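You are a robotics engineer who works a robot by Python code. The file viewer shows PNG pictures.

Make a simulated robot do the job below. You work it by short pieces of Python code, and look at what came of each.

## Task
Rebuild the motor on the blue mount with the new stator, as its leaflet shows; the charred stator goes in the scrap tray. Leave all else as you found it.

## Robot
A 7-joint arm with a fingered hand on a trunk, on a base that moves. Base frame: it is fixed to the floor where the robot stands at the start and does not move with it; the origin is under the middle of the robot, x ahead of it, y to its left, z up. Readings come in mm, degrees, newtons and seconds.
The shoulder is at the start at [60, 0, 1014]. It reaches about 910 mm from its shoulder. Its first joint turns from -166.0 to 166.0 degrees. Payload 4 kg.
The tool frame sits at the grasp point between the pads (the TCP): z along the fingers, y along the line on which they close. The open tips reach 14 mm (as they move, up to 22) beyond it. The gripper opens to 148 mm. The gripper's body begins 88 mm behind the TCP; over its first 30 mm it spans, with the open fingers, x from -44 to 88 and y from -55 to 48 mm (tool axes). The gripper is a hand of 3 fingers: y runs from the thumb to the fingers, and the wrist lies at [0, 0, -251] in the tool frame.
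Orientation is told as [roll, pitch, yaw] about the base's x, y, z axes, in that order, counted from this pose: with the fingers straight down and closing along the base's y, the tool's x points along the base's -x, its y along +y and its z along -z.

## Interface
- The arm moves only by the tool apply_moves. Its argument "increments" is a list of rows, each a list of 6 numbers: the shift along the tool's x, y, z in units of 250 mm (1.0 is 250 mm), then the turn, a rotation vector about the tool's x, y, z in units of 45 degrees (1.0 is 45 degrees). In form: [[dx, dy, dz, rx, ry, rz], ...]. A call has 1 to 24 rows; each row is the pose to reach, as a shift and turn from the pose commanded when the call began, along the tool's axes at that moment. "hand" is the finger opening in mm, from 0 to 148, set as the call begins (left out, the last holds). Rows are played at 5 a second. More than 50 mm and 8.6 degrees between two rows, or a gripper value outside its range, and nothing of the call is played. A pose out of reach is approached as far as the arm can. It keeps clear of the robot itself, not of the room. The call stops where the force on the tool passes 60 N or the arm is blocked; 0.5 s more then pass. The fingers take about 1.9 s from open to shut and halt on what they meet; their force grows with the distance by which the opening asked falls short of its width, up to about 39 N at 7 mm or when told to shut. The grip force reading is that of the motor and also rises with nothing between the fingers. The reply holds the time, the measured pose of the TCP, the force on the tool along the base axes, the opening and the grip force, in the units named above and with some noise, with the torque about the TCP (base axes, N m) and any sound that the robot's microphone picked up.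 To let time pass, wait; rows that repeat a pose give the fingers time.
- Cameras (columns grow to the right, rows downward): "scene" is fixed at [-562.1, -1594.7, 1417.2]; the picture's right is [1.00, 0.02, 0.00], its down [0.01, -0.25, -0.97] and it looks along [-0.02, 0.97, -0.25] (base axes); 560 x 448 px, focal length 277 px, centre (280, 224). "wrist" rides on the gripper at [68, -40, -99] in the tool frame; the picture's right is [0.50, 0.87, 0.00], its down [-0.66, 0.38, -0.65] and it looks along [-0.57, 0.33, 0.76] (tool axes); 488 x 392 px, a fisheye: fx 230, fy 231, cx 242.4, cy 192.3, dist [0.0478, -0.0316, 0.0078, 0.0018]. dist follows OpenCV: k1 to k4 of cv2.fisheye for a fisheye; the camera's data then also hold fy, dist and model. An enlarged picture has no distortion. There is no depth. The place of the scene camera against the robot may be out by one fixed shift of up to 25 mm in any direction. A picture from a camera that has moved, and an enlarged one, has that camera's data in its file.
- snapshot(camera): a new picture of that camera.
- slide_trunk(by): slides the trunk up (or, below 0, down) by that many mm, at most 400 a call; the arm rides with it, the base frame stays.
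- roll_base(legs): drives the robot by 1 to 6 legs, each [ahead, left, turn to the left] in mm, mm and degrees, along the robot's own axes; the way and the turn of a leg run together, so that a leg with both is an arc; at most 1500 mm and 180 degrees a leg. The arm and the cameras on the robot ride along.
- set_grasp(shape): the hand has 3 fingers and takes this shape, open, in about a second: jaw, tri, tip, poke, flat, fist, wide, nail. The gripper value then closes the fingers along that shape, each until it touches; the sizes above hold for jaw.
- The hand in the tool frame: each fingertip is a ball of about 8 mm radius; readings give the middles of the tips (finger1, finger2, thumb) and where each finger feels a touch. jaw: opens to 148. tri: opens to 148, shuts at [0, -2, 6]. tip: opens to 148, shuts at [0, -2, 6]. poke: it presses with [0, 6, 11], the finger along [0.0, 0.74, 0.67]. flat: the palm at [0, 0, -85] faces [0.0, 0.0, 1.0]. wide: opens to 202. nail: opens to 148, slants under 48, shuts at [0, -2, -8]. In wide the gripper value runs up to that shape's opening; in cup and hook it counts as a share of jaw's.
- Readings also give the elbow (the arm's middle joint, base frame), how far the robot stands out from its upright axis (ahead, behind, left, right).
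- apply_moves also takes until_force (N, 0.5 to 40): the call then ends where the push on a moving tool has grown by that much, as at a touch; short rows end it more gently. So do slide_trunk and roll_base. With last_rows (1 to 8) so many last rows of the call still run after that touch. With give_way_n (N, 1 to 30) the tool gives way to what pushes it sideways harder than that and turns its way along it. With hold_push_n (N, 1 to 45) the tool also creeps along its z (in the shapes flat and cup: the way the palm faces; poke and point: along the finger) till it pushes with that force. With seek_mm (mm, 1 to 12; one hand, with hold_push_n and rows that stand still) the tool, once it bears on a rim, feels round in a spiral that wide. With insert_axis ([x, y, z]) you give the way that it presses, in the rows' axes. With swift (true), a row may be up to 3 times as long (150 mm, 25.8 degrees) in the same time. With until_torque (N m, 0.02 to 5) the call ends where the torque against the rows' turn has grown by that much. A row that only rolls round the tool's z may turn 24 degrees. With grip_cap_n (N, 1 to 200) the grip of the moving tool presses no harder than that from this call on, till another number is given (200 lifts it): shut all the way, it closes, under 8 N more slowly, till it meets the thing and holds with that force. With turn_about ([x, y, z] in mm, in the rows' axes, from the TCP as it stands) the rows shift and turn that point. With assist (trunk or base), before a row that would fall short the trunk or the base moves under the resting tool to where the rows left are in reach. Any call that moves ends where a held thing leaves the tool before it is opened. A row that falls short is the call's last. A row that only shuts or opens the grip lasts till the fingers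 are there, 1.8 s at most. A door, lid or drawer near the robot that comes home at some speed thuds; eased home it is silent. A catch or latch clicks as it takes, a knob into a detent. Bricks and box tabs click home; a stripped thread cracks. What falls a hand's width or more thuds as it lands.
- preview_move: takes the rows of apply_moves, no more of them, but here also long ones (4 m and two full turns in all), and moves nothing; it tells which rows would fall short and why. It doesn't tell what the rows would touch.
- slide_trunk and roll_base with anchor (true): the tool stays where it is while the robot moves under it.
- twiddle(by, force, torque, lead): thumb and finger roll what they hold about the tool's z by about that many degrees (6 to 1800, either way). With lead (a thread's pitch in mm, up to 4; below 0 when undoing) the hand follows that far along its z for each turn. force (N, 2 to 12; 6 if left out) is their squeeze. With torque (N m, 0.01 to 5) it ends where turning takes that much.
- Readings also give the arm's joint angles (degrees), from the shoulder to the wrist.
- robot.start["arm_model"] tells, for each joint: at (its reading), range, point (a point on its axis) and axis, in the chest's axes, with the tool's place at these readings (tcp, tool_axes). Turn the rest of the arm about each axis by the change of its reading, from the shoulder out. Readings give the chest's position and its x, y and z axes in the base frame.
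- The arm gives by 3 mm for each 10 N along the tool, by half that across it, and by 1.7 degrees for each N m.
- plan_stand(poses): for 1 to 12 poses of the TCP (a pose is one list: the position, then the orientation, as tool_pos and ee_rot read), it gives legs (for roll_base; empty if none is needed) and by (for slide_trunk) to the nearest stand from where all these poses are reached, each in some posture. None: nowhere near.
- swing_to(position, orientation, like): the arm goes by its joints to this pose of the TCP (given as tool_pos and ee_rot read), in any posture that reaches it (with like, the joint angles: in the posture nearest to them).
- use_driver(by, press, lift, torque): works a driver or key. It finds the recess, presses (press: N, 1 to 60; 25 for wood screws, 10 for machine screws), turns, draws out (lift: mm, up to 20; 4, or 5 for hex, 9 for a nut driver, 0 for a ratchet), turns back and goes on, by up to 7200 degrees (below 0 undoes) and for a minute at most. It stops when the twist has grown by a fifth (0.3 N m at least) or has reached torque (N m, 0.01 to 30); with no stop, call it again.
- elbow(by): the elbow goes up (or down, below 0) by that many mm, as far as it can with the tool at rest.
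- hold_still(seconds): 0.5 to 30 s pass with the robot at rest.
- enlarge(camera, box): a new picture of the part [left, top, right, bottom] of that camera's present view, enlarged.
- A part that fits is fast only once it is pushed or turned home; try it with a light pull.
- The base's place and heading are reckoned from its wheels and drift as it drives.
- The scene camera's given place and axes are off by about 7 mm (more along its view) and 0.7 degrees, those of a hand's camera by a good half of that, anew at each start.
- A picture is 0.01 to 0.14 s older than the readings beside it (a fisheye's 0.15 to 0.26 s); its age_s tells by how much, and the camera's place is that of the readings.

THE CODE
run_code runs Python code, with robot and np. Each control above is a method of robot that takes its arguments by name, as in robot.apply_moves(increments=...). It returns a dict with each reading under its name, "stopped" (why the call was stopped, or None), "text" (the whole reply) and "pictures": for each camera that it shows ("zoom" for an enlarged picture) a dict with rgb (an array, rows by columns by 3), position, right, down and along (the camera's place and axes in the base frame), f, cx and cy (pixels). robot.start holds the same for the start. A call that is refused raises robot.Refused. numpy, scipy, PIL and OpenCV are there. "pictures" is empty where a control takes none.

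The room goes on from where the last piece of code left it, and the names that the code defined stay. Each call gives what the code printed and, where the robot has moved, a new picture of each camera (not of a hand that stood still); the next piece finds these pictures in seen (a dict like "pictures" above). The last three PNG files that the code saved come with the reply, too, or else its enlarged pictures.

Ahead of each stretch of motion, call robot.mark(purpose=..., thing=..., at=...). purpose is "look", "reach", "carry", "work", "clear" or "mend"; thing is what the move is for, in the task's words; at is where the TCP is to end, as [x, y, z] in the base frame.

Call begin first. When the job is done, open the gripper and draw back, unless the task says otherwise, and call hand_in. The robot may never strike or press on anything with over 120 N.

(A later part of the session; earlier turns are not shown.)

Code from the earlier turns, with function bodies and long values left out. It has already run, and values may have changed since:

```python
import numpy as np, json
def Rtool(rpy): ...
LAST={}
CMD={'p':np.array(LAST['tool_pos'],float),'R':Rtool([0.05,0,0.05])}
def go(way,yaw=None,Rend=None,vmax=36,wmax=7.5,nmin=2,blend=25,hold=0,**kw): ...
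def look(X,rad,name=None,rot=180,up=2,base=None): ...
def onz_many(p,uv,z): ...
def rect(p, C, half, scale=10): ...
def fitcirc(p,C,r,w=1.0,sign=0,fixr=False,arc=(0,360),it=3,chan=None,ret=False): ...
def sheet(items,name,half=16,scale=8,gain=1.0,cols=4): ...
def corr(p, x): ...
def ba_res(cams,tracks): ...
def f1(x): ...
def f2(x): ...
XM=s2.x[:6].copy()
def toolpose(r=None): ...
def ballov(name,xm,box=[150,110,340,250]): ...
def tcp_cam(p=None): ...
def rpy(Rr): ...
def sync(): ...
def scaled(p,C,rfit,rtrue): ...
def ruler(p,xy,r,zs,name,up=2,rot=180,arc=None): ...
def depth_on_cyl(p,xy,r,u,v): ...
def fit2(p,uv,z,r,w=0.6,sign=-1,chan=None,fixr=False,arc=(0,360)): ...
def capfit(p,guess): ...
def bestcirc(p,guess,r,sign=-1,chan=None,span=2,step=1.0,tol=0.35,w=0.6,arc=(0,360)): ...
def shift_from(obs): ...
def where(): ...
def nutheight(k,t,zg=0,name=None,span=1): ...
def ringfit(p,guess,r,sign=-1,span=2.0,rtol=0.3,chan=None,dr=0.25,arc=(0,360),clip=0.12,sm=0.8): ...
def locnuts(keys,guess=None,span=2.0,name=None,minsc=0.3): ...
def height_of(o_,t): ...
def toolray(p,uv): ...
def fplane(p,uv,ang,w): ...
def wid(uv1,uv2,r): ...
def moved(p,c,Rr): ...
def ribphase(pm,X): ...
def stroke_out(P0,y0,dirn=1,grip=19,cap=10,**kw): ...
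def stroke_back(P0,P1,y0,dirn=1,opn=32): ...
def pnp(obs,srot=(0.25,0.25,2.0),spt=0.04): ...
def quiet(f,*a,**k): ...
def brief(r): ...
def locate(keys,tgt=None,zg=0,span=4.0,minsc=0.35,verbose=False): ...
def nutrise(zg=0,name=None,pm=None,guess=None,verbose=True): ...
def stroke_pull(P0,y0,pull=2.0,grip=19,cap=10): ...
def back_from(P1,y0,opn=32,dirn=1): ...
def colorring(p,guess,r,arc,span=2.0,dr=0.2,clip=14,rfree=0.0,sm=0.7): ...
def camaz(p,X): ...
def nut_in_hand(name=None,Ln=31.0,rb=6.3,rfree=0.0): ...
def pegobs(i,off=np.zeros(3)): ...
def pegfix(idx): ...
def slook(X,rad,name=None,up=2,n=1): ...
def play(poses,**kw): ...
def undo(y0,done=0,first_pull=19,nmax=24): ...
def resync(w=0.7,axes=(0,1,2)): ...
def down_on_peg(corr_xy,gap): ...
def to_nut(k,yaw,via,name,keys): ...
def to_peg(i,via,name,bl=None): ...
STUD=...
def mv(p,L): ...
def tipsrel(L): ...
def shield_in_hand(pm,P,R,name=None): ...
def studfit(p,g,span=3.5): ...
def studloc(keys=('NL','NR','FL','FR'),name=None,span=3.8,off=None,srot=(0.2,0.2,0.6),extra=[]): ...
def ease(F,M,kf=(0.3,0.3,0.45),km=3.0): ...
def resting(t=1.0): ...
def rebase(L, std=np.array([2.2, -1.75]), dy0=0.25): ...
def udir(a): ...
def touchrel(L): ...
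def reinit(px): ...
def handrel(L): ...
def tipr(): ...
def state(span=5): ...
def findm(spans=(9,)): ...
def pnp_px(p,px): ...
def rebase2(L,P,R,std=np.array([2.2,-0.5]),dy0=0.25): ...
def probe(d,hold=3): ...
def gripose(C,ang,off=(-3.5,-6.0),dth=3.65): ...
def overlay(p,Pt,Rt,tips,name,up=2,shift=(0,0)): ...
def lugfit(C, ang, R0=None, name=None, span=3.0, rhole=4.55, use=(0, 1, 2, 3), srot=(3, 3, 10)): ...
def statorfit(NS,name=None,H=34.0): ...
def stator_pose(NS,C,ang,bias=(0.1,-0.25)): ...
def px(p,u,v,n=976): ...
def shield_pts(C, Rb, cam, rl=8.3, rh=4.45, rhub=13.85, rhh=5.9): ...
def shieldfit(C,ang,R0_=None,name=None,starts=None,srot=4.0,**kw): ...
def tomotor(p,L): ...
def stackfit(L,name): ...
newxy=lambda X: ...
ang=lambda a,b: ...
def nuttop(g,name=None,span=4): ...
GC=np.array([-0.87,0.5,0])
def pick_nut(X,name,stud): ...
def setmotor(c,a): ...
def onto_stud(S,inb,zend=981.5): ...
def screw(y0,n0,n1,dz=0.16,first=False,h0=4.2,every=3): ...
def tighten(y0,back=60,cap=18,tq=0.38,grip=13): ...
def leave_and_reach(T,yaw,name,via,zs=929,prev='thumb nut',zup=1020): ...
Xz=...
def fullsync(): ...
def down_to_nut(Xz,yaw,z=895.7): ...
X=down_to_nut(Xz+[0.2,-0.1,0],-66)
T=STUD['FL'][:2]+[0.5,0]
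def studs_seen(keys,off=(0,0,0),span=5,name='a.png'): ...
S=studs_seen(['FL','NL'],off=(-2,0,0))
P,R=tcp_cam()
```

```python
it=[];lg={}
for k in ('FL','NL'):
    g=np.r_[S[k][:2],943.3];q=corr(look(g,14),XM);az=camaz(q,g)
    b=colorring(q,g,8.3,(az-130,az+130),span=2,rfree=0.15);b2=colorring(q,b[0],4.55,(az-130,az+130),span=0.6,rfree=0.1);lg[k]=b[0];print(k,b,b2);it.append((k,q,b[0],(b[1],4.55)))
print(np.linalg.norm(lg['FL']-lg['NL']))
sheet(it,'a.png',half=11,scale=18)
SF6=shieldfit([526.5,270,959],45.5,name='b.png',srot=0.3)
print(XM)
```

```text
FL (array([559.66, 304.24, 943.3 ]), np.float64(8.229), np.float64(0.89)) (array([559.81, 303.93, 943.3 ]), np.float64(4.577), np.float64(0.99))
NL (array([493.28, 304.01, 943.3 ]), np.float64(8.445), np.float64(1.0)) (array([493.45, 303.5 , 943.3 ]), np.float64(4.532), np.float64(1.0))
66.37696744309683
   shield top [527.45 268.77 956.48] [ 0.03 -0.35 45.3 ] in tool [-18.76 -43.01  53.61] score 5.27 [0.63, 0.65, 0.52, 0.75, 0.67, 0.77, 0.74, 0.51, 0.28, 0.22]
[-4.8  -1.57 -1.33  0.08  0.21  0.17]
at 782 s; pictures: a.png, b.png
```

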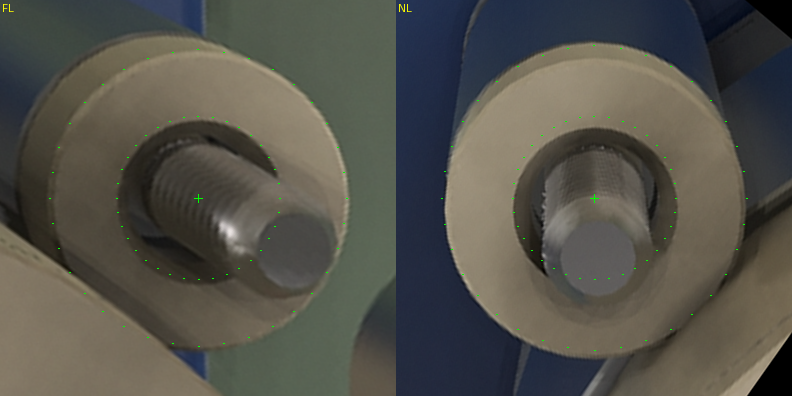

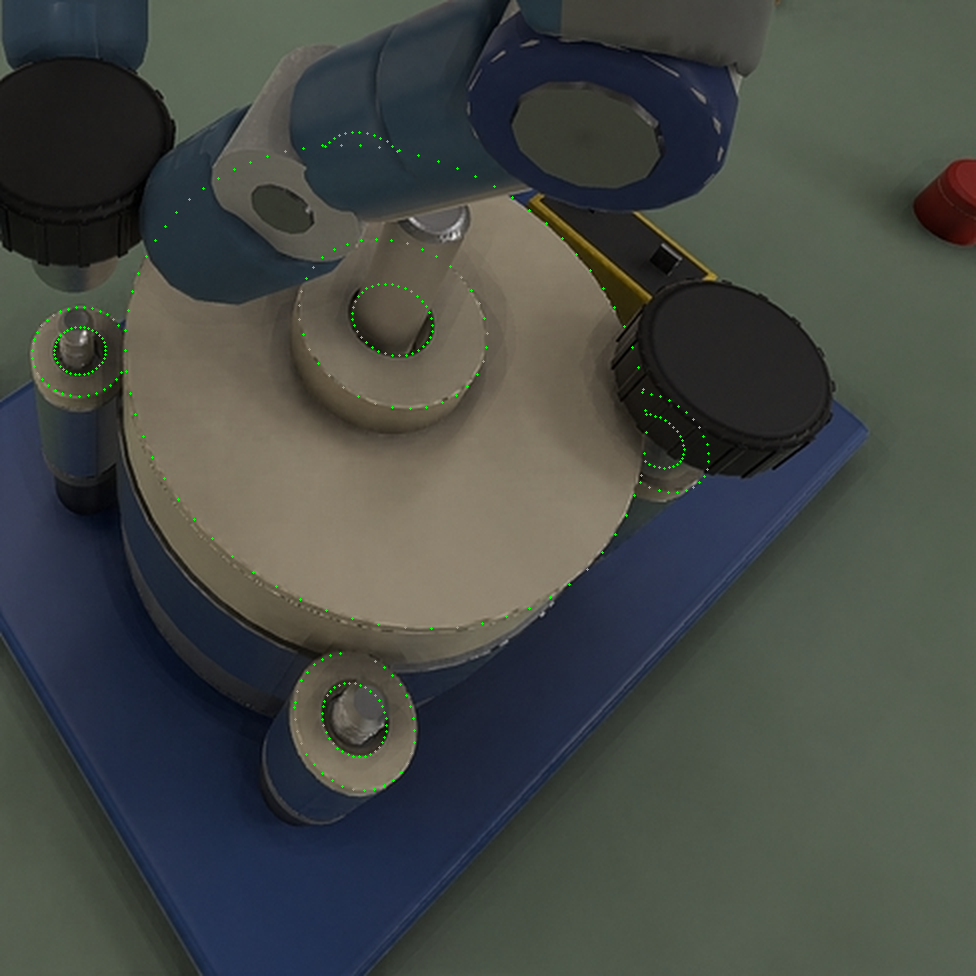

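```python
def onto_stud(S,inb,extra=10.8):
    P,R=tcp_cam();B=P+R@np.array(inb);d=np.r_[(S-B)[:2],0];P0=CMD['p'].copy();Rn=CMD['R'].copy();gap=B[2]-S[2];print('   shift',d,'gap',gap)
    poses=[(P0+0.7*d-[0,0,0.22*gap],Rn),(P0+d-[0,0,0.5*gap],Rn),(P0+d-[0,0,0.75*gap],Rn)]+[(P0+d-[0,0,z],Rn) for z in np.linspace(gap-1,gap+extra,5)]
    r=play(poses,until_force=3);where();print('   went down',P[2]-tcp_cam()[0][2]);return r
r=onto_stud(np.array([561.0,303.7,952.3]),[-0.8,1.1,36.2])
h=nutrise(4,'a.png')
```

```text
shift [0.97 0.17 0.  ] gap 21.550634995790006
clock: 784.4 | tool_pos: [561.5, 301.5, 983.0] | ee_rot: [-0.1, 0.5, -65.3] | contact_force: [2.5, -0.6, -0.1] | moment: [0.02, 0.0, 0.01] | finger_gap: 24.4 | gripper_force: 8.0 | touch: [[10.1, 7.9, 4.6], [-11.1, 8.2, 6.0], [-0.2, -12.0, 5.2]] | stopped in row 8: the force on the tool changed by as much as was asked; the commanded pose now lies on the row's line, as far along as the tool got
   tcp(cam) [561.26 301.77 983.89] [ -0.19   0.5  -65.37] cmd [563.28 302.23 982.25] [  0.   0. -66.] tips [[15.9, 9.6, 4.6], [-16.0, 9.4, 6.4], [0.1, -18.2, 5.0]]
   went down 26.168198795178796
   top-to-lug 39.60 nut-tcp [ 1.76 -0.19 -5.33] r 11.372 0.97
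at 784 s; pictures: scene, wrist, a.png
```

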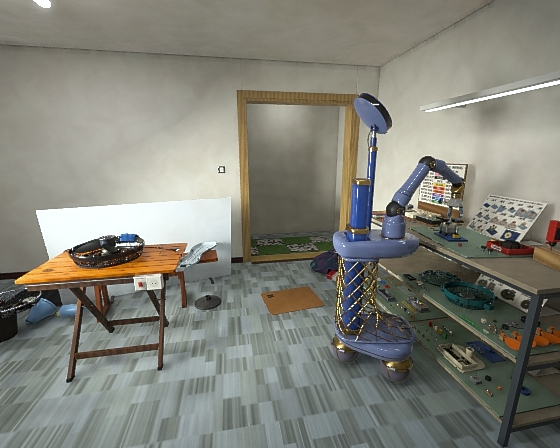

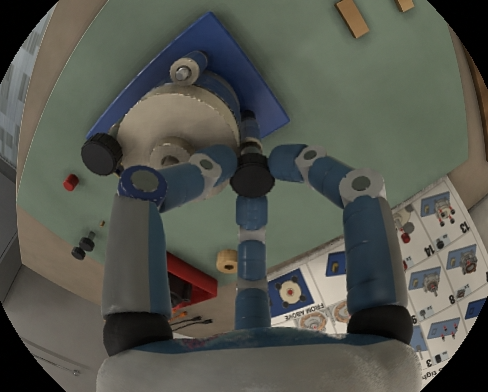

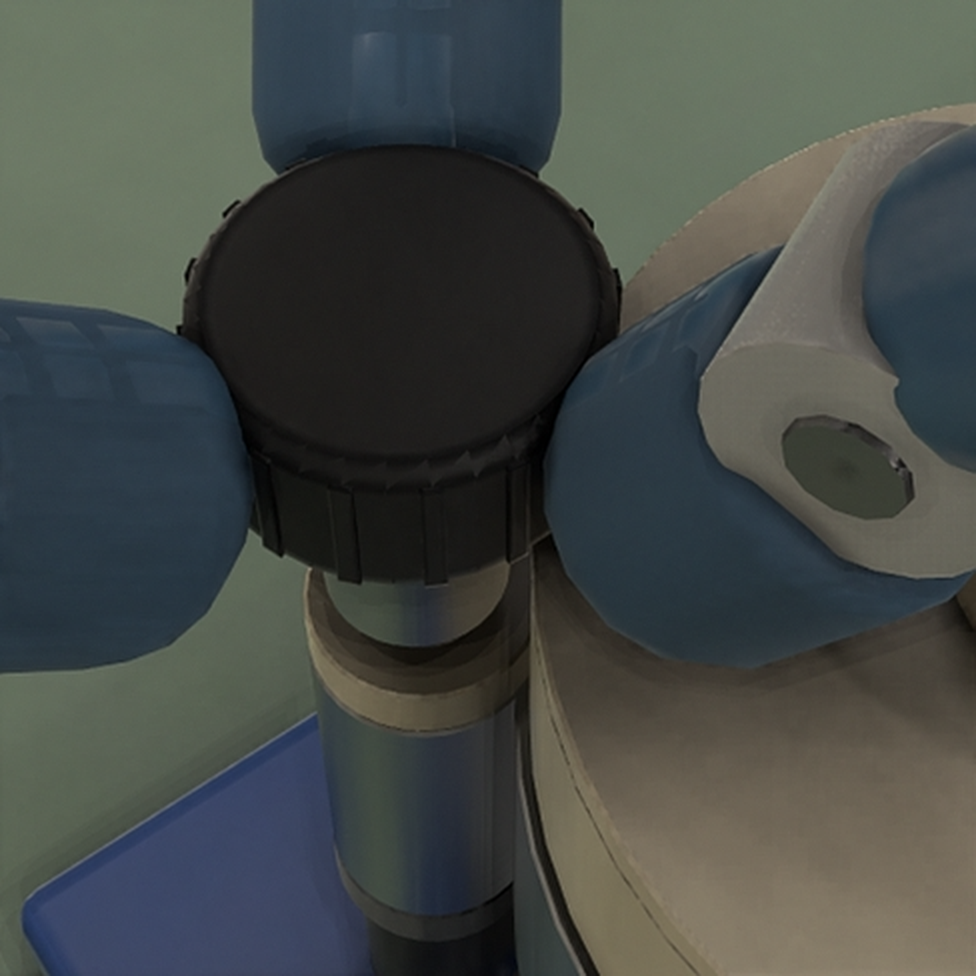

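```python
robot.mark(purpose='work',thing='second thumb nut',at=[562,302,980])
print(screw(-66,1,4,dz=0.19,first=True,every=1))
h=nutrise(3.4,'a.png')
```

```text
1 F[2.1, 0.0, -1.5] M0.02 gap 24.9 g 10.1 z 982.7   | h 39.35 [ 2.21 -0.99 -5.78] 0.96 F[1.0, -0.2, -0.6] M0.0 gap 32.9 g 0.1 z 983.2  
2 F[1.8, -0.3, -0.7] M0.02 gap 24.0 g 8.4 z 983.3   | h 39.10 [ 1.77 -0.93 -5.71] 0.96 F[-0.5, 0.0, 0.3] M-0.02 gap 32.3 g 0.0 z 983.3  
3 F[1.9, -0.2, -0.9] M0.04 gap 25.7 g 6.9 z 983.2   | h 39.00 [ 2.01 -0.76 -5.58] 0.96 F[1.0, 0.7, -0.3] M0.01 gap 31.7 g 0.0 z 982.5  
4 F[3.5, -0.9, 1.4] M0.02 gap 25.4 g 10.2 z 981.2   | h 38.80 [ 1.68 -1.15 -5.36] 0.97 F[0.0, -0.3, -0.4] M0.0 gap 32.3 g 0.1 z 980.7  
more
   top-to-lug 38.80 nut-tcp [ 1.68 -1.15 -5.36] r 11.267 0.97
at 800 s; pictures: scene, wrist, a.png
```

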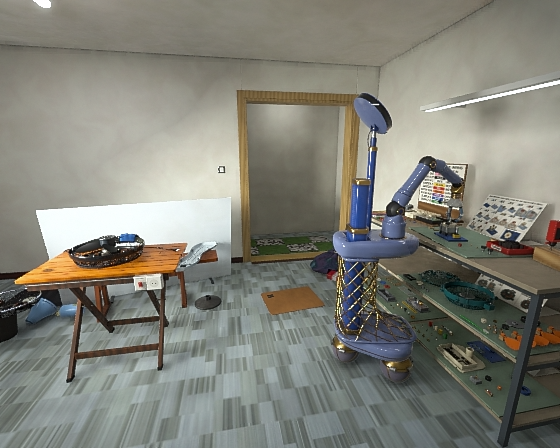

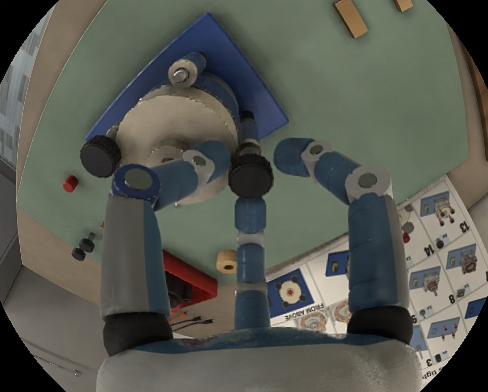

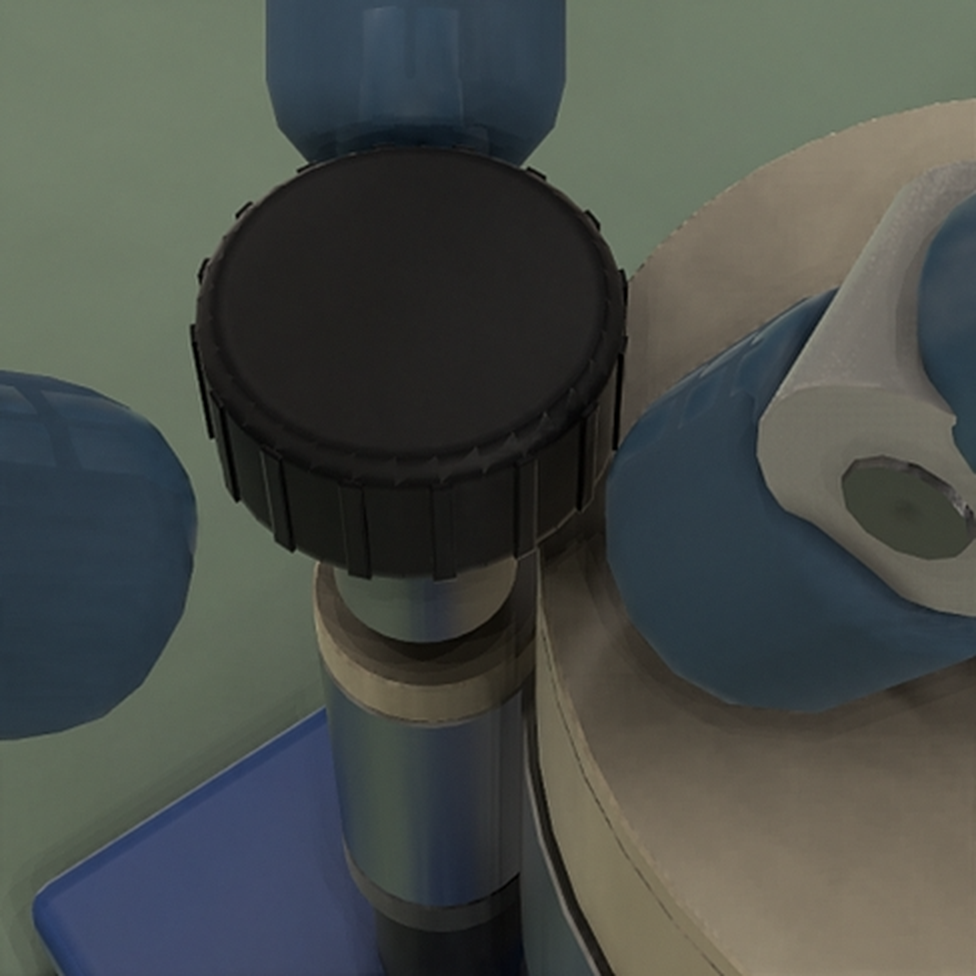

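```python
res=screw(-66,5,24,dz=0.19,every=4);print(res)
if res=='snug': r=tighten(-66,back=66)
where()
p=look([528,268,950],70,'a.png')
```

```text
5 F[2.2, -0.5, 0.1] M0.04 gap 25.4 g 10.2 z 981.9  
6 F[-0.3, 0.5, -0.3] M0.02 gap 23.6 g 6.6 z 982.4  
7 F[-0.7, -2.3, 0.5] M0.04 gap 25.9 g 10.2 z 982.2  
8 F[-0.1, -0.9, -0.7] M-0.02 gap 23.3 g 6.6 z 982.5   | h 38.00 [ 0.82  0.1  -6.04] 0.97 F[-0.1, -0.2, -0.3] M-0.03 gap 32.1 g 0.1 z 983.1  
9 F[2.9, 1.4, 0.2] M0.02 gap 24.2 g 10.6 z 981.3  
10 F[-1.4, -0.6, 0.8] M0.03 gap 26.8 g 10.2 z 982.1  
11 F[0.7, -0.3, 0.2] M0.03 gap 24.2 g 6.9 z 981.9  
12 F[3.0, -0.1, -0.8] M0.02 gap 25.4 g 9.9 z 981.1   | h 37.20 [-0.07 -0.34 -5.77] 0.97 F[0.6, 0.4, -0.3] M0.0 gap 32.0 g 0.1 z 980.3  
13 F[-1.2, -1.7, 0.7] M0.03 gap 25.2 g 9.8 z 980.1  
14 F[-0.6, -0.4, -1.5] M0.02 gap 22.2 g 10.1 z 980.7  
15 F[2.6, 1.0, -1.3] M0.04 gap 26.2 g 10.2 z 979.9  
16 F[-0.9, 0.8, -0.6] M0.0 gap 24.0 g 7.2 z 979.7   | h 36.00 [-0.28 -0.   -5.85] 0.98 F[0.0, 0.6, 0.6] M0.01 gap 32.3 g 0.0 z 980.9  
17 F[1.7, -0.7, -1.1] M0.04 gap 24.8 g 7.0 z 979.2  
18 F[-0.8, -0.3, -0.9] M0.03 gap 24.2 g 9.6 z 978.5  
19 F[-0.5, -0.8, -0.4] M0.04 gap 24.9 g 10.2 z 979.3  
20 F[-0.2, -1.7, -0.3] M0.08 gap 24.2 g 7.6 z 980.0   | h 35.85 [ 0.32 -0.45 -5.3 ] 0.97 F[0.3, -0.3, 0.3] M0.0 gap 33.1 g 0.0 z 979.4  
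21 F[-0.8, -0.2, -0.5] M0.17 gap 24.2 g 10.0 z 979.6   torque rises
snug
back F[0.7, 0.5, -1.3] M0.0 gap 32.8 g 0.0 z 979.4  
   top-to-lug 36.40 nut-tcp [ 0.73 -0.33 -5.81] r 11.145 0.96
tight F[-0.4, -1.2, -0.3] M0.37 gap 22.0 g 17.5 z 979.0  stopped in row 13: the torque grew by the amount asked; the commanded pose is now the measured one [-0.5, 0.1, -131.7] turned 55.7 [0.0, 0.06, 0.37] [[12.6, 6.2, 4.4], [-11.4, 6.7, 5.2], [0.6, -12.6, 4.5]]
   tcp(cam) [563.08 302.11 978.75] [  -0.59    0.04 -131.68] cmd [564.77 301.5  978.45] [   0.     0.  -131.7] tips [[15.4, 7.8, 4.1], [-14.7, 9.7, 5.5], [-0.1, -17.6, 4.6]]
at 874 s; pictures: scene, wrist, a.png
```

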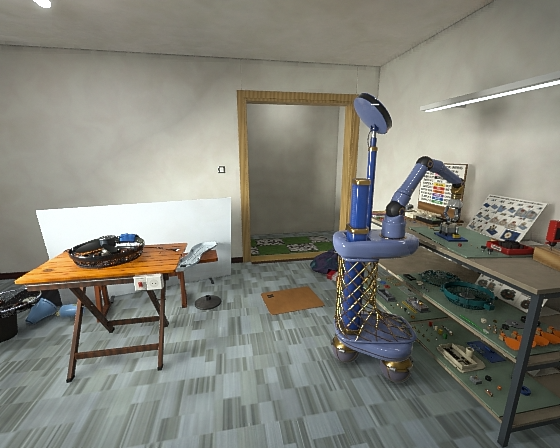

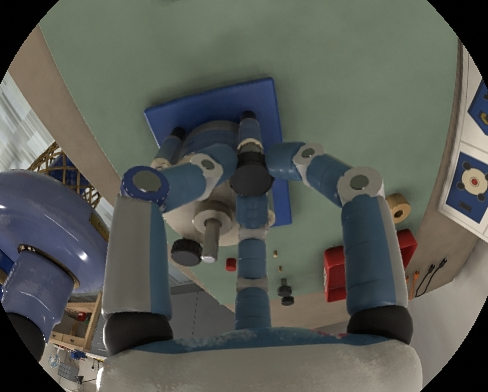

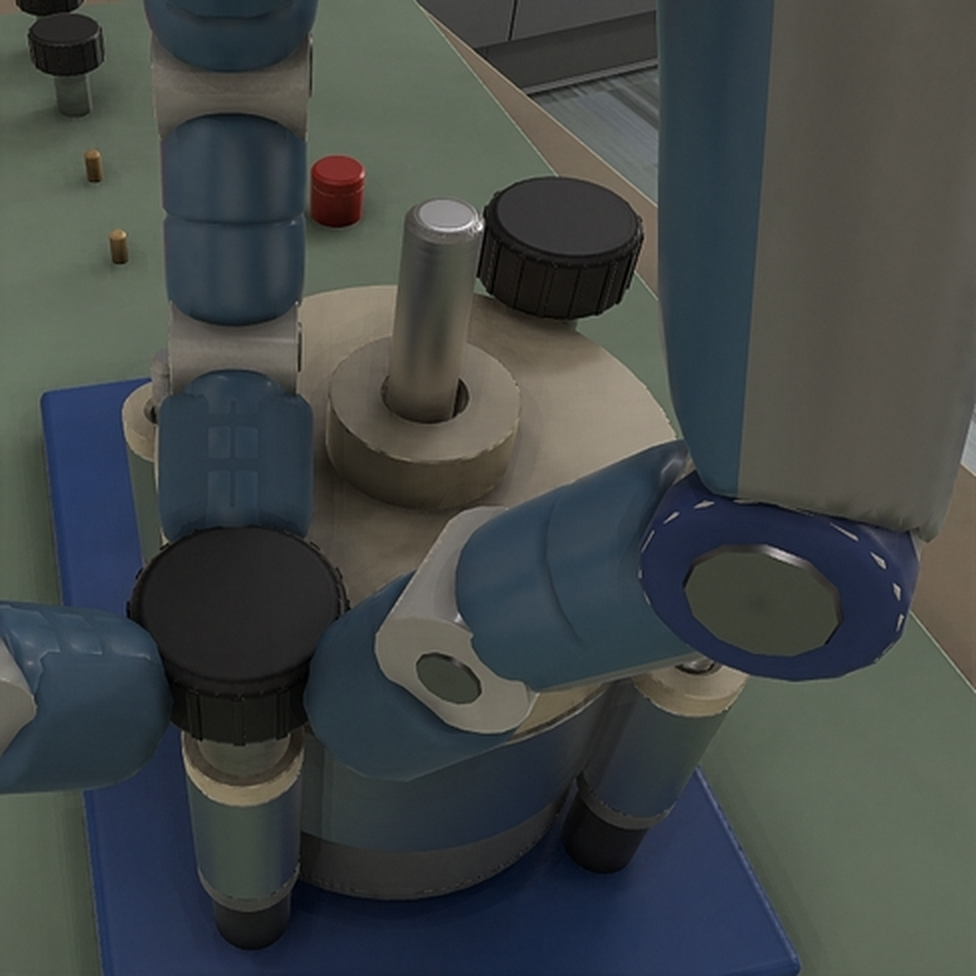

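```python
fullsync()
if leave_and_reach([567.5,-24.5],-40,'third thumb nut',[[572,130,1020]],prev='second thumb nut'):
    X,Xz=nuttop([568.7,-25.3,896],'a.png')
```

```text
clock: 875.8 | tool_pos: [560.9, 300.8, 1021.0] | ee_rot: [-0.6, 0.0, -132.3] | contact_force: [-0.9, -0.2, 0.7] | moment: [0.03, 0.0, -0.03] | finger_gap: 37.2 | gripper_force: 0.1
clock: 879.2 | tool_pos: [567.0, -26.0, 927.6] | ee_rot: [0.3, -0.1, -39.9] | contact_force: [0.8, 0.1, 0.6] | moment: [-0.02, 0.03, 0.0] | finger_gap: 37.2 | gripper_force: 0.1
   tcp(cam) [567.03 -25.12 928.54] [  0.35  -0.08 -39.95] cmd [567.5 -24.5 929. ] [  0.   0. -40.] tips [[22.0, 13.2, 6.5], [-22.9, 12.5, 4.8], [-0.7, -25.7, 5.7]]
   nut top [568.65 -24.61 895.65] on given z [568.43 -24.59 896.  ] (np.float64(11.32), np.float64(0.99)) in tool [-0.87  1.22 32.89]
at 879 s; pictures: scene, wrist, a.png
```

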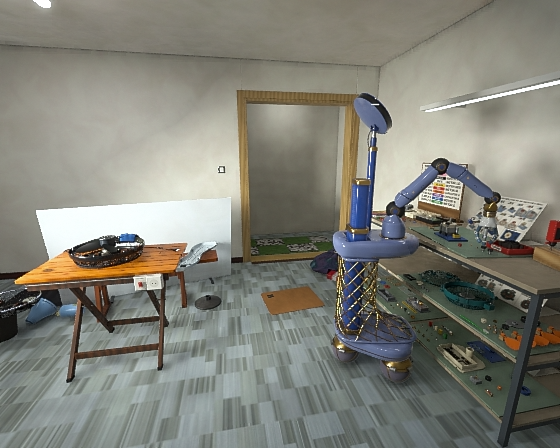

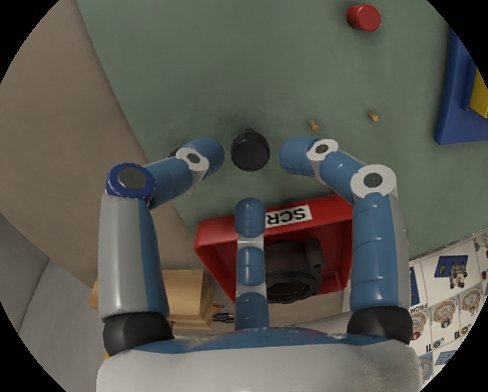

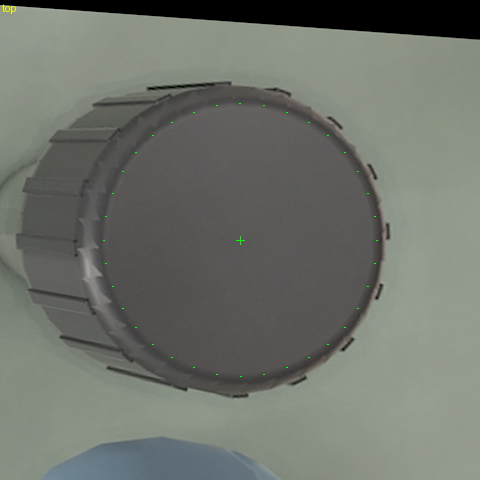

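```python
X=down_to_nut(X,-40)
T=STUD['NL'][:2]+[0.5,0.5]
if X is not None and pick_nut(X,'third thumb nut',T):
    r=go([[*CMD['p'][:2],975],[495,190,1022],[*T,1022],[*T,1007]],yaw=24,vmax=38,blend=[45,40,10],hold=1)
    where()
    top,bot,pm=nut_in_hand('b.png')
    p=look([*T,960],45,'c.png')
    S=studs_seen(['NL'],span=4)
```

```text
clock: 880.9 | tool_pos: [566.9, -25.2, 900.6] | ee_rot: [0.3, 0.0, -40.2] | contact_force: [0.2, 0.1, -0.2] | moment: [0.0, 0.01, 0.0] | finger_gap: 37.2 | gripper_force: 0.0
   tcp(cam) [567.34 -24.79 901.47] [  0.37  -0.09 -40.09] cmd [568.13 -23.82 901.56] [  0.   0. -40.] tips [[22.0, 13.2, 6.5], [-22.9, 12.5, 4.8], [-0.7, -25.7, 5.7]]
   nut top [568.   -25.56 897.35] on given z [569.32 -25.71 895.7 ] (np.float64(11.534), np.float64(0.93)) in tool [-0.99 -0.19  4.12]
clock: 882.3 | tool_pos: [567.4, -25.9, 900.9] | ee_rot: [0.3, -0.1, -40.2] | contact_force: [0.9, -0.9, 0.3] | mean force: [0.31, 0.42, -0.24] | moment: [0.02, 0.02, -0.01] | finger_gap: 24.7 | gripper_force: 9.7 | touch: [[11.2, 7.1, 4.9], [-11.0, 6.1, 5.4], [0.1, -12.9, 4.6]]
clock: 883.4 | tool_pos: [567.7, -26.2, 918.8] | ee_rot: [0.4, 0.0, -40.1] | contact_force: [0.0, 0.1, 0.6] | moment: [0.01, 0.0, 0.02] | finger_gap: 24.7 | gripper_force: 10.3 | touch: [[11.0, 6.6, 4.3], [-11.3, 6.0, 5.4], [-0.3, -13.2, 4.7]]
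clock: 886.7 | tool_pos: [493.2, 300.6, 1007.9] | ee_rot: [-0.1, -0.3, 24.0] | contact_force: [0.2, -0.5, -0.4] | moment: [-0.02, 0.03, -0.02] | finger_gap: 25.2 | gripper_force: 10.4 | touch: [[10.6, 7.0, 4.9], [-12.2, 5.6, 4.2], [-0.4, -13.8, 5.5]]
   tcp(cam) [ 492.89  297.94 1007.69] [ 0.06 -0.21 23.99] cmd [ 494.29  301.96 1007.  ] [ 0.  0. 24.] tips [[16.2, 9.2, 4.1], [-15.9, 8.2, 4.0], [0.0, -17.1, 4.8]]
   nut top in tool [-0.12  0.1   3.07] 0.99 bottom in tool [-0.03  0.28 34.07] 6.3 0.96
   NL [493.37 298.11 956.3 ] 0.43
at 887 s; pictures: scene, wrist, b.png, c.png, a.png
```

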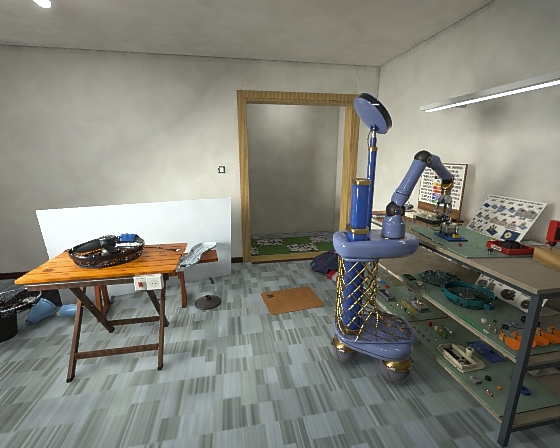

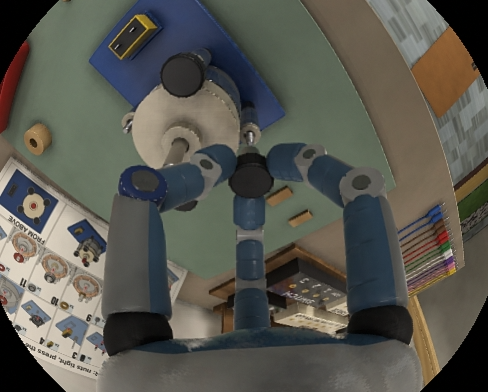

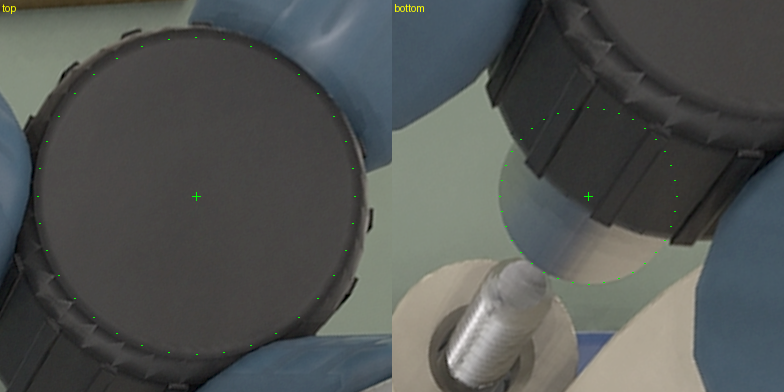

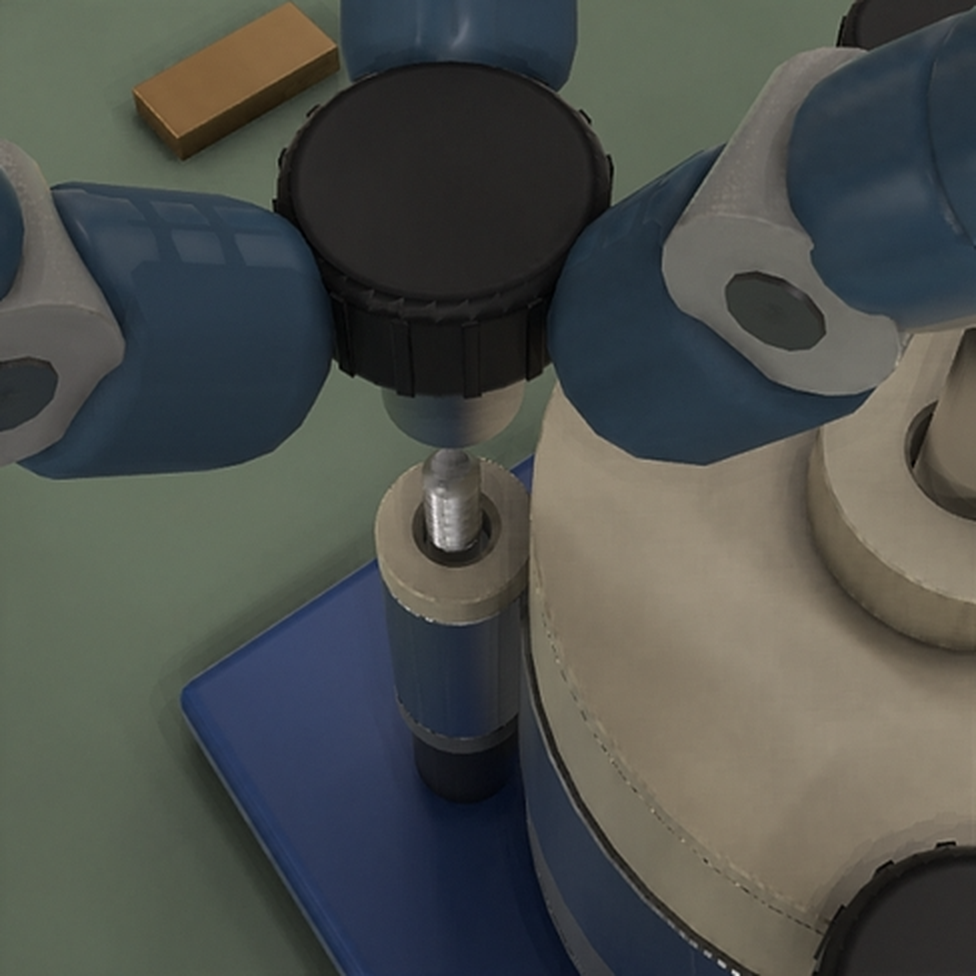

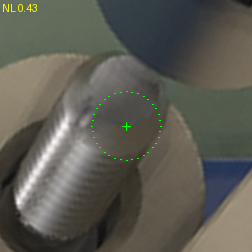

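```python
g=np.array([493.6,300.1,956.3]);q=corr(look(g,10),XM)
b=colorring(q,g,1.9,(0,354),span=0.7,dr=0.18,clip=12);print(b)
gF=STUD['FR'];qF=corr(look(gF,12),XM);bF=studfit(qF,gF,4);print(bF)
d=np.linalg.norm(b[0]-bF[0]);s=96.2/d;o=q['position'];print(d,s,o+(b[0]-o)*s,ang(bF[0],b[0])-135)
sheet([('NL',q,b[0],1.9),('FR',qF,bF[0],1.9)],'a.png',half=7,scale=24)
SF6=shieldfit([527.5,267,960],45.5,name='b.png',srot=0.3)
P,R=tcp_cam();print(P+R@[-1.1,0.9,36.2])
```

```text
(array([493.33, 300.03, 956.3 ]), np.float64(1.9), np.float64(0.81))
(array([561.24, 232.68, 956.3 ]), 1.9, np.float64(0.97))
95.63867929763373 1.005869180821908 [493.58 300.44 955.42] 0.23791821024806836
   shield top [527.12 265.85 961.14] [ 0.07  0.16 45.51] in tool [-18.05 -43.28  46.58] score 4.73 [0.57, 0.67, 0.66, 0.12, 0.72, 0.71, 0.27, 0.17, 0.71, 0.79]
[493.64 299.3  971.5 ]
at 887 s; pictures: a.png, b.png
```

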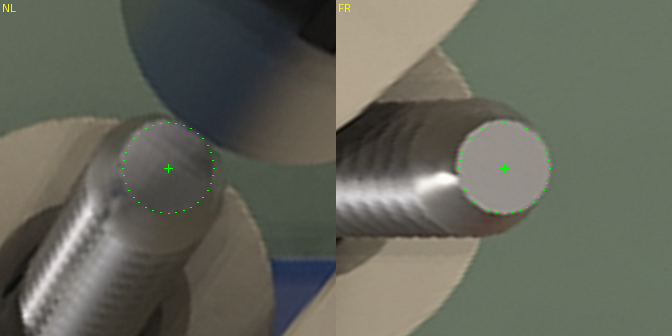

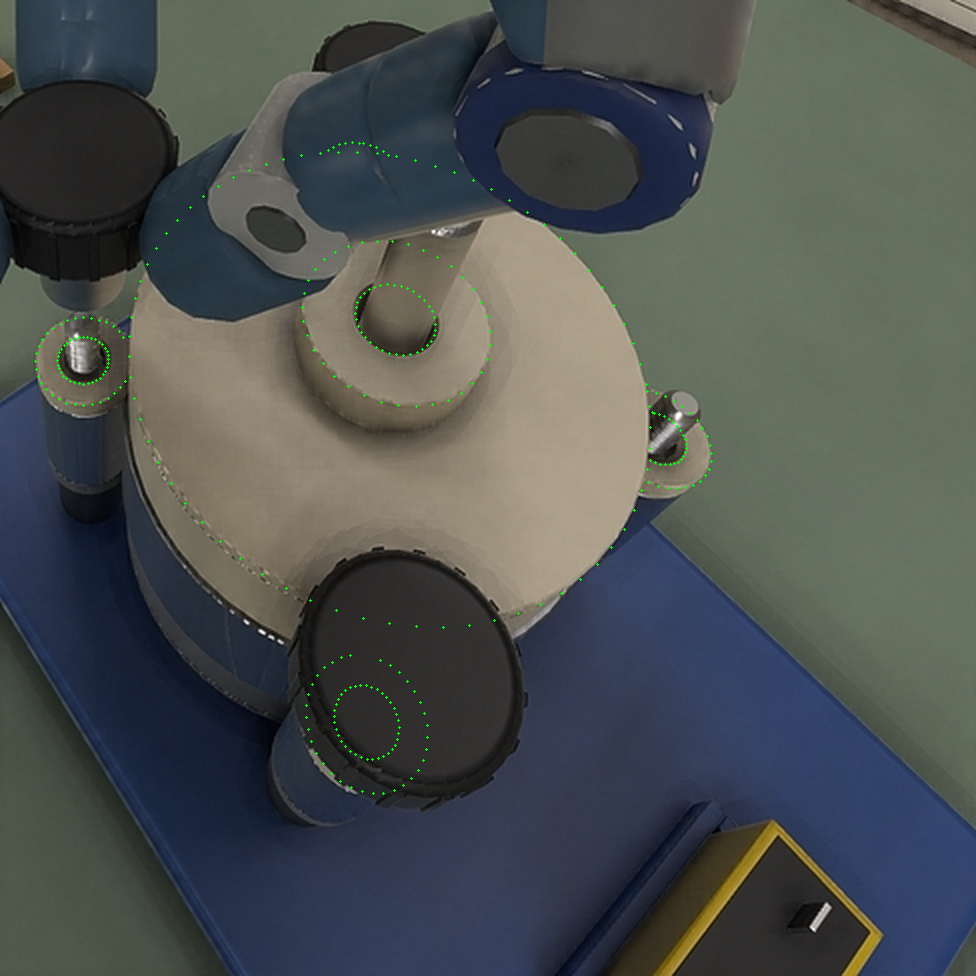

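```python
r=onto_stud(np.array([493.7,300.2,956.2]),[-1.1,0.9,36.2],extra=10.2)
h0=nutrise(4,'a.png')
if tcp_cam()[0][2]<986.5 and np.linalg.norm(r['contact_force'])<5:
    robot.mark(purpose='work',thing='third thumb nut',at=[494,300,980])
    print(screw(24,1,4,dz=0.17,first=True,every=1))
    h=nutrise(3.4,'b.png')
```

```text
shift [0.06 0.9  0.  ] gap 15.297850616584924
clock: 889.1 | tool_pos: [493.8, 301.8, 982.0] | ee_rot: [0.0, -0.2, 23.9] | contact_force: [0.1, -0.8, 1.7] | moment: [-0.03, 0.03, -0.02] | finger_gap: 24.6 | gripper_force: 10.3 | touch: [[10.7, 7.5, 4.6], [-11.5, 5.7, 4.7], [0.5, -13.1, 5.0]] | stopped in row 8: the force on the tool changed by as much as was asked; the commanded pose now lies on the row's line, as far along as the tool got
   tcp(cam) [492.7  301.3  982.65] [ 0.12 -0.31 23.99] cmd [494.36 302.86 981.85] [ 0.  0. 24.] tips [[16.2, 9.2, 4.1], [-16.0, 9.2, 5.2], [0.0, -17.1, 4.8]]
   went down 25.04160199780756
   top-to-lug 41.70 nut-tcp [ 0.11  0.64 -4.06] r 11.374 0.99
1 F[2.6, 0.5, 1.1] M0.06 gap 24.3 g 9.7 z 981.8   | h 41.80 [ 0.11  0.34 -3.92] 0.99 F[0.6, -0.5, -0.2] M0.01 gap 32.5 g 0.1 z 981.3  
2 F[-1.1, -1.6, 0.2] M0.04 gap 22.6 g 9.9 z 980.2   | h 41.15 [-0.21  0.29 -3.65] 0.99 F[-0.9, 0.5, -0.5] M0.0 gap 30.5 g 0.1 z 980.0  
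3 F[2.0, -2.0, 0.1] M0.03 gap 24.5 g 10.2 z 980.2   | h 41.05 [-0.11  1.31 -3.97] 0.99 F[0.2, -0.1, 0.3] M0.0 gap 32.3 g 0.0 z 981.0  
4 F[-0.1, -2.1, -0.1] M0.02 gap 24.2 g 9.9 z 979.8   | h 40.90 [ 0.14  1.42 -3.56] 0.99 F[-1.1, 0.5, 0.3] M-0.03 gap 32.2 g 0.0 z 979.9  
more
   top-to-lug 40.95 nut-tcp [ 0.16  1.46 -3.61] r 11.361 0.99
at 904 s; pictures: scene, wrist, a.png, b.png
```

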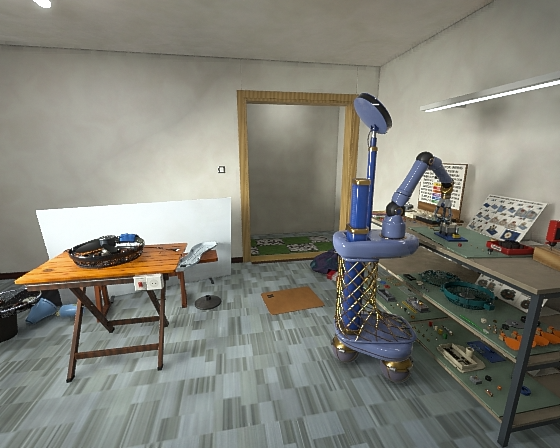

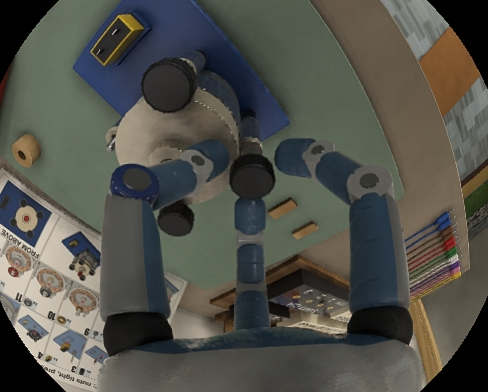

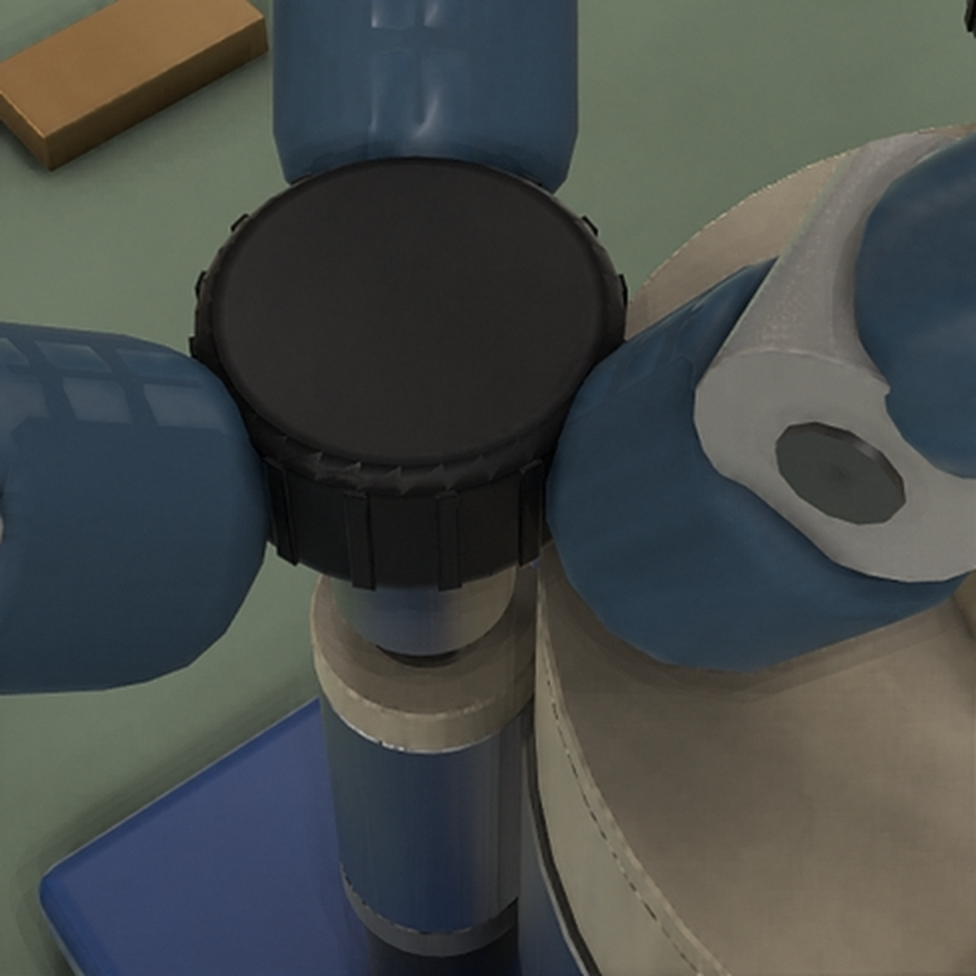

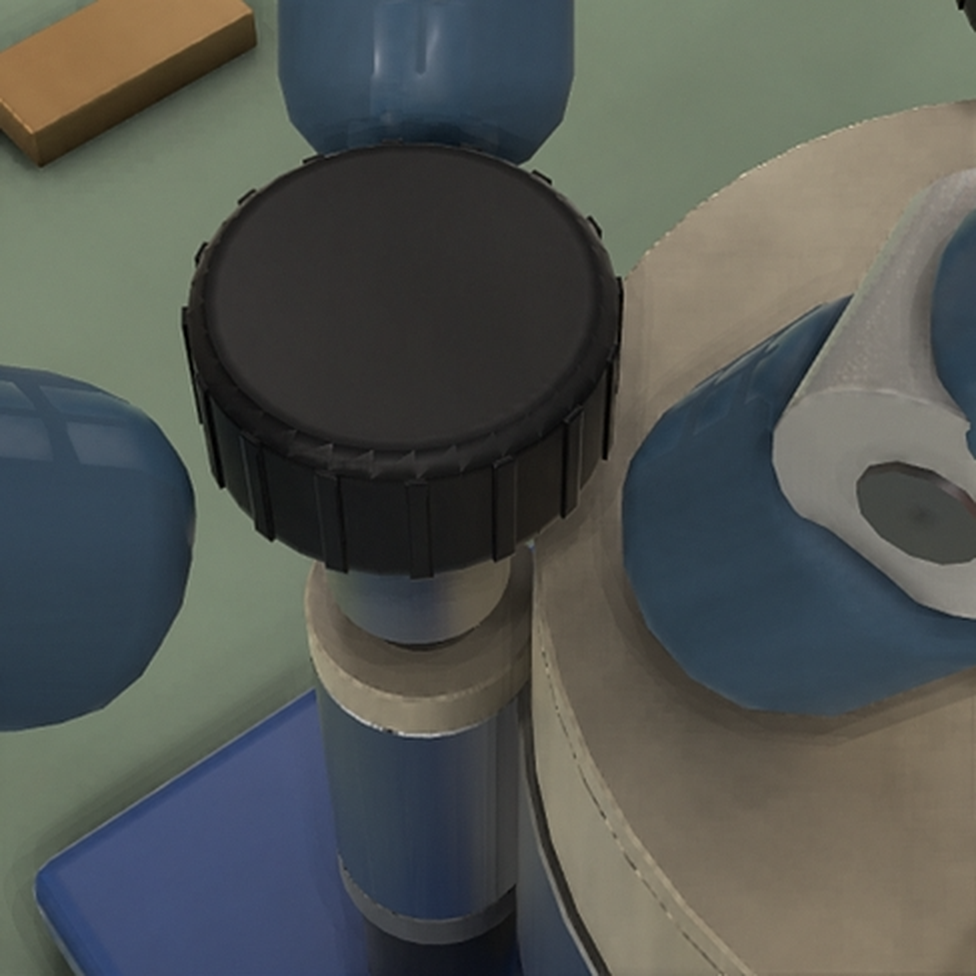

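```python
res=screw(24,5,24,dz=0.11,every=4);print(res)
if res=='snug': r=tighten(24,back=70)
where()
p=look([528,268,950],70,'a.png')
```

```text
5 F[0.0, -1.5, -0.2] M0.02 gap 25.8 g 9.9 z 979.1  
6 F[0.2, 0.2, 0.5] M0.02 gap 25.4 g 9.9 z 980.7  
7 F[-0.6, -0.3, -1.4] M0.03 gap 23.4 g 6.7 z 980.0  
8 F[-1.8, 0.2, 0.3] M0.02 gap 23.3 g 7.5 z 980.5   | h 39.95 [-0.2   0.99 -4.4 ] 0.99 F[-0.5, 0.0, 0.2] M-0.03 gap 32.0 g 0.0 z 980.4  
9 F[-1.2, -0.1, 0.7] M0.04 gap 24.0 g 7.5 z 979.9  
10 F[-1.3, 2.2, -0.4] M0.06 gap 23.0 g 8.2 z 979.9  
11 F[0.0, -0.4, 0.0] M0.05 gap 24.1 g 6.6 z 980.7  
12 F[1.1, -1.8, 0.1] M-0.01 gap 25.1 g 10.1 z 979.8   | h 39.05 [ 0.78  0.47 -4.62] 0.99 F[0.1, 0.1, -0.2] M0.02 gap 31.3 g 0.1 z 980.7  
13 F[-0.6, 1.7, 0.3] M0.02 gap 25.1 g 10.1 z 978.1  
14 F[-0.3, 0.3, 0.8] M0.04 gap 23.7 g 6.5 z 977.8  
15 F[0.5, -1.5, -0.3] M-0.02 gap 23.3 g 6.5 z 977.9  
16 F[-0.6, 1.0, 0.1] M0.03 gap 23.9 g 7.3 z 979.5   | h 38.40 [ 0.64  1.21 -5.62] 0.99 F[0.5, 0.1, 0.2] M-0.02 gap 31.3 g 0.0 z 979.7  
17 F[0.0, -0.3, 0.2] M0.02 gap 23.8 g 9.8 z 979.0  
18 F[-0.9, 0.4, 0.1] M0.04 gap 23.5 g 9.6 z 978.8  
19 F[-1.1, 2.0, -0.9] M0.04 gap 24.1 g 7.0 z 977.7  
20 F[0.4, 0.2, 0.2] M0.01 gap 25.1 g 10.0 z 978.7   | h 36.65 [ 0.52  1.33 -5.76] 0.99 F[0.0, 0.0, 0.3] M-0.01 gap 31.6 g 0.1 z 979.4  
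21 F[-0.4, -0.8, 0.4] M0.09 gap 22.8 g 9.7 z 978.4  
22 F[-0.5, 3.5, -0.4] M0.31 gap 24.2 g 10.7 z 978.9   torque rises
snug
back F[-0.2, 0.0, 0.0] M0.02 gap 32.3 g 0.1 z 979.3  
   top-to-lug 36.70 nut-tcp [ 0.77  0.83 -5.25] r 11.398 0.99
tight F[-0.9, 1.1, 0.7] M0.36 gap 23.0 g 18.0 z 979.0  stopped in row 11: the torque grew by the amount asked; the commanded pose is now the measured one [0.1, -0.2, -26.2] turned 44.2 [-0.04, -0.01, 0.36] [[9.8, 5.3, 4.9], [-11.5, 8.2, 5.3], [0.9, -13.0, 4.9]]
   tcp(cam) [492.64 302.7  980.26] [  0.14  -0.31 -26.08] cmd [494.07 302.75 979.3 ] [  0.    0.  -26.2] tips [[14.9, 8.2, 5.3], [-14.2, 12.2, 5.2], [0.2, -17.4, 5.0]]
at 985 s; pictures: scene, wrist, a.png
```

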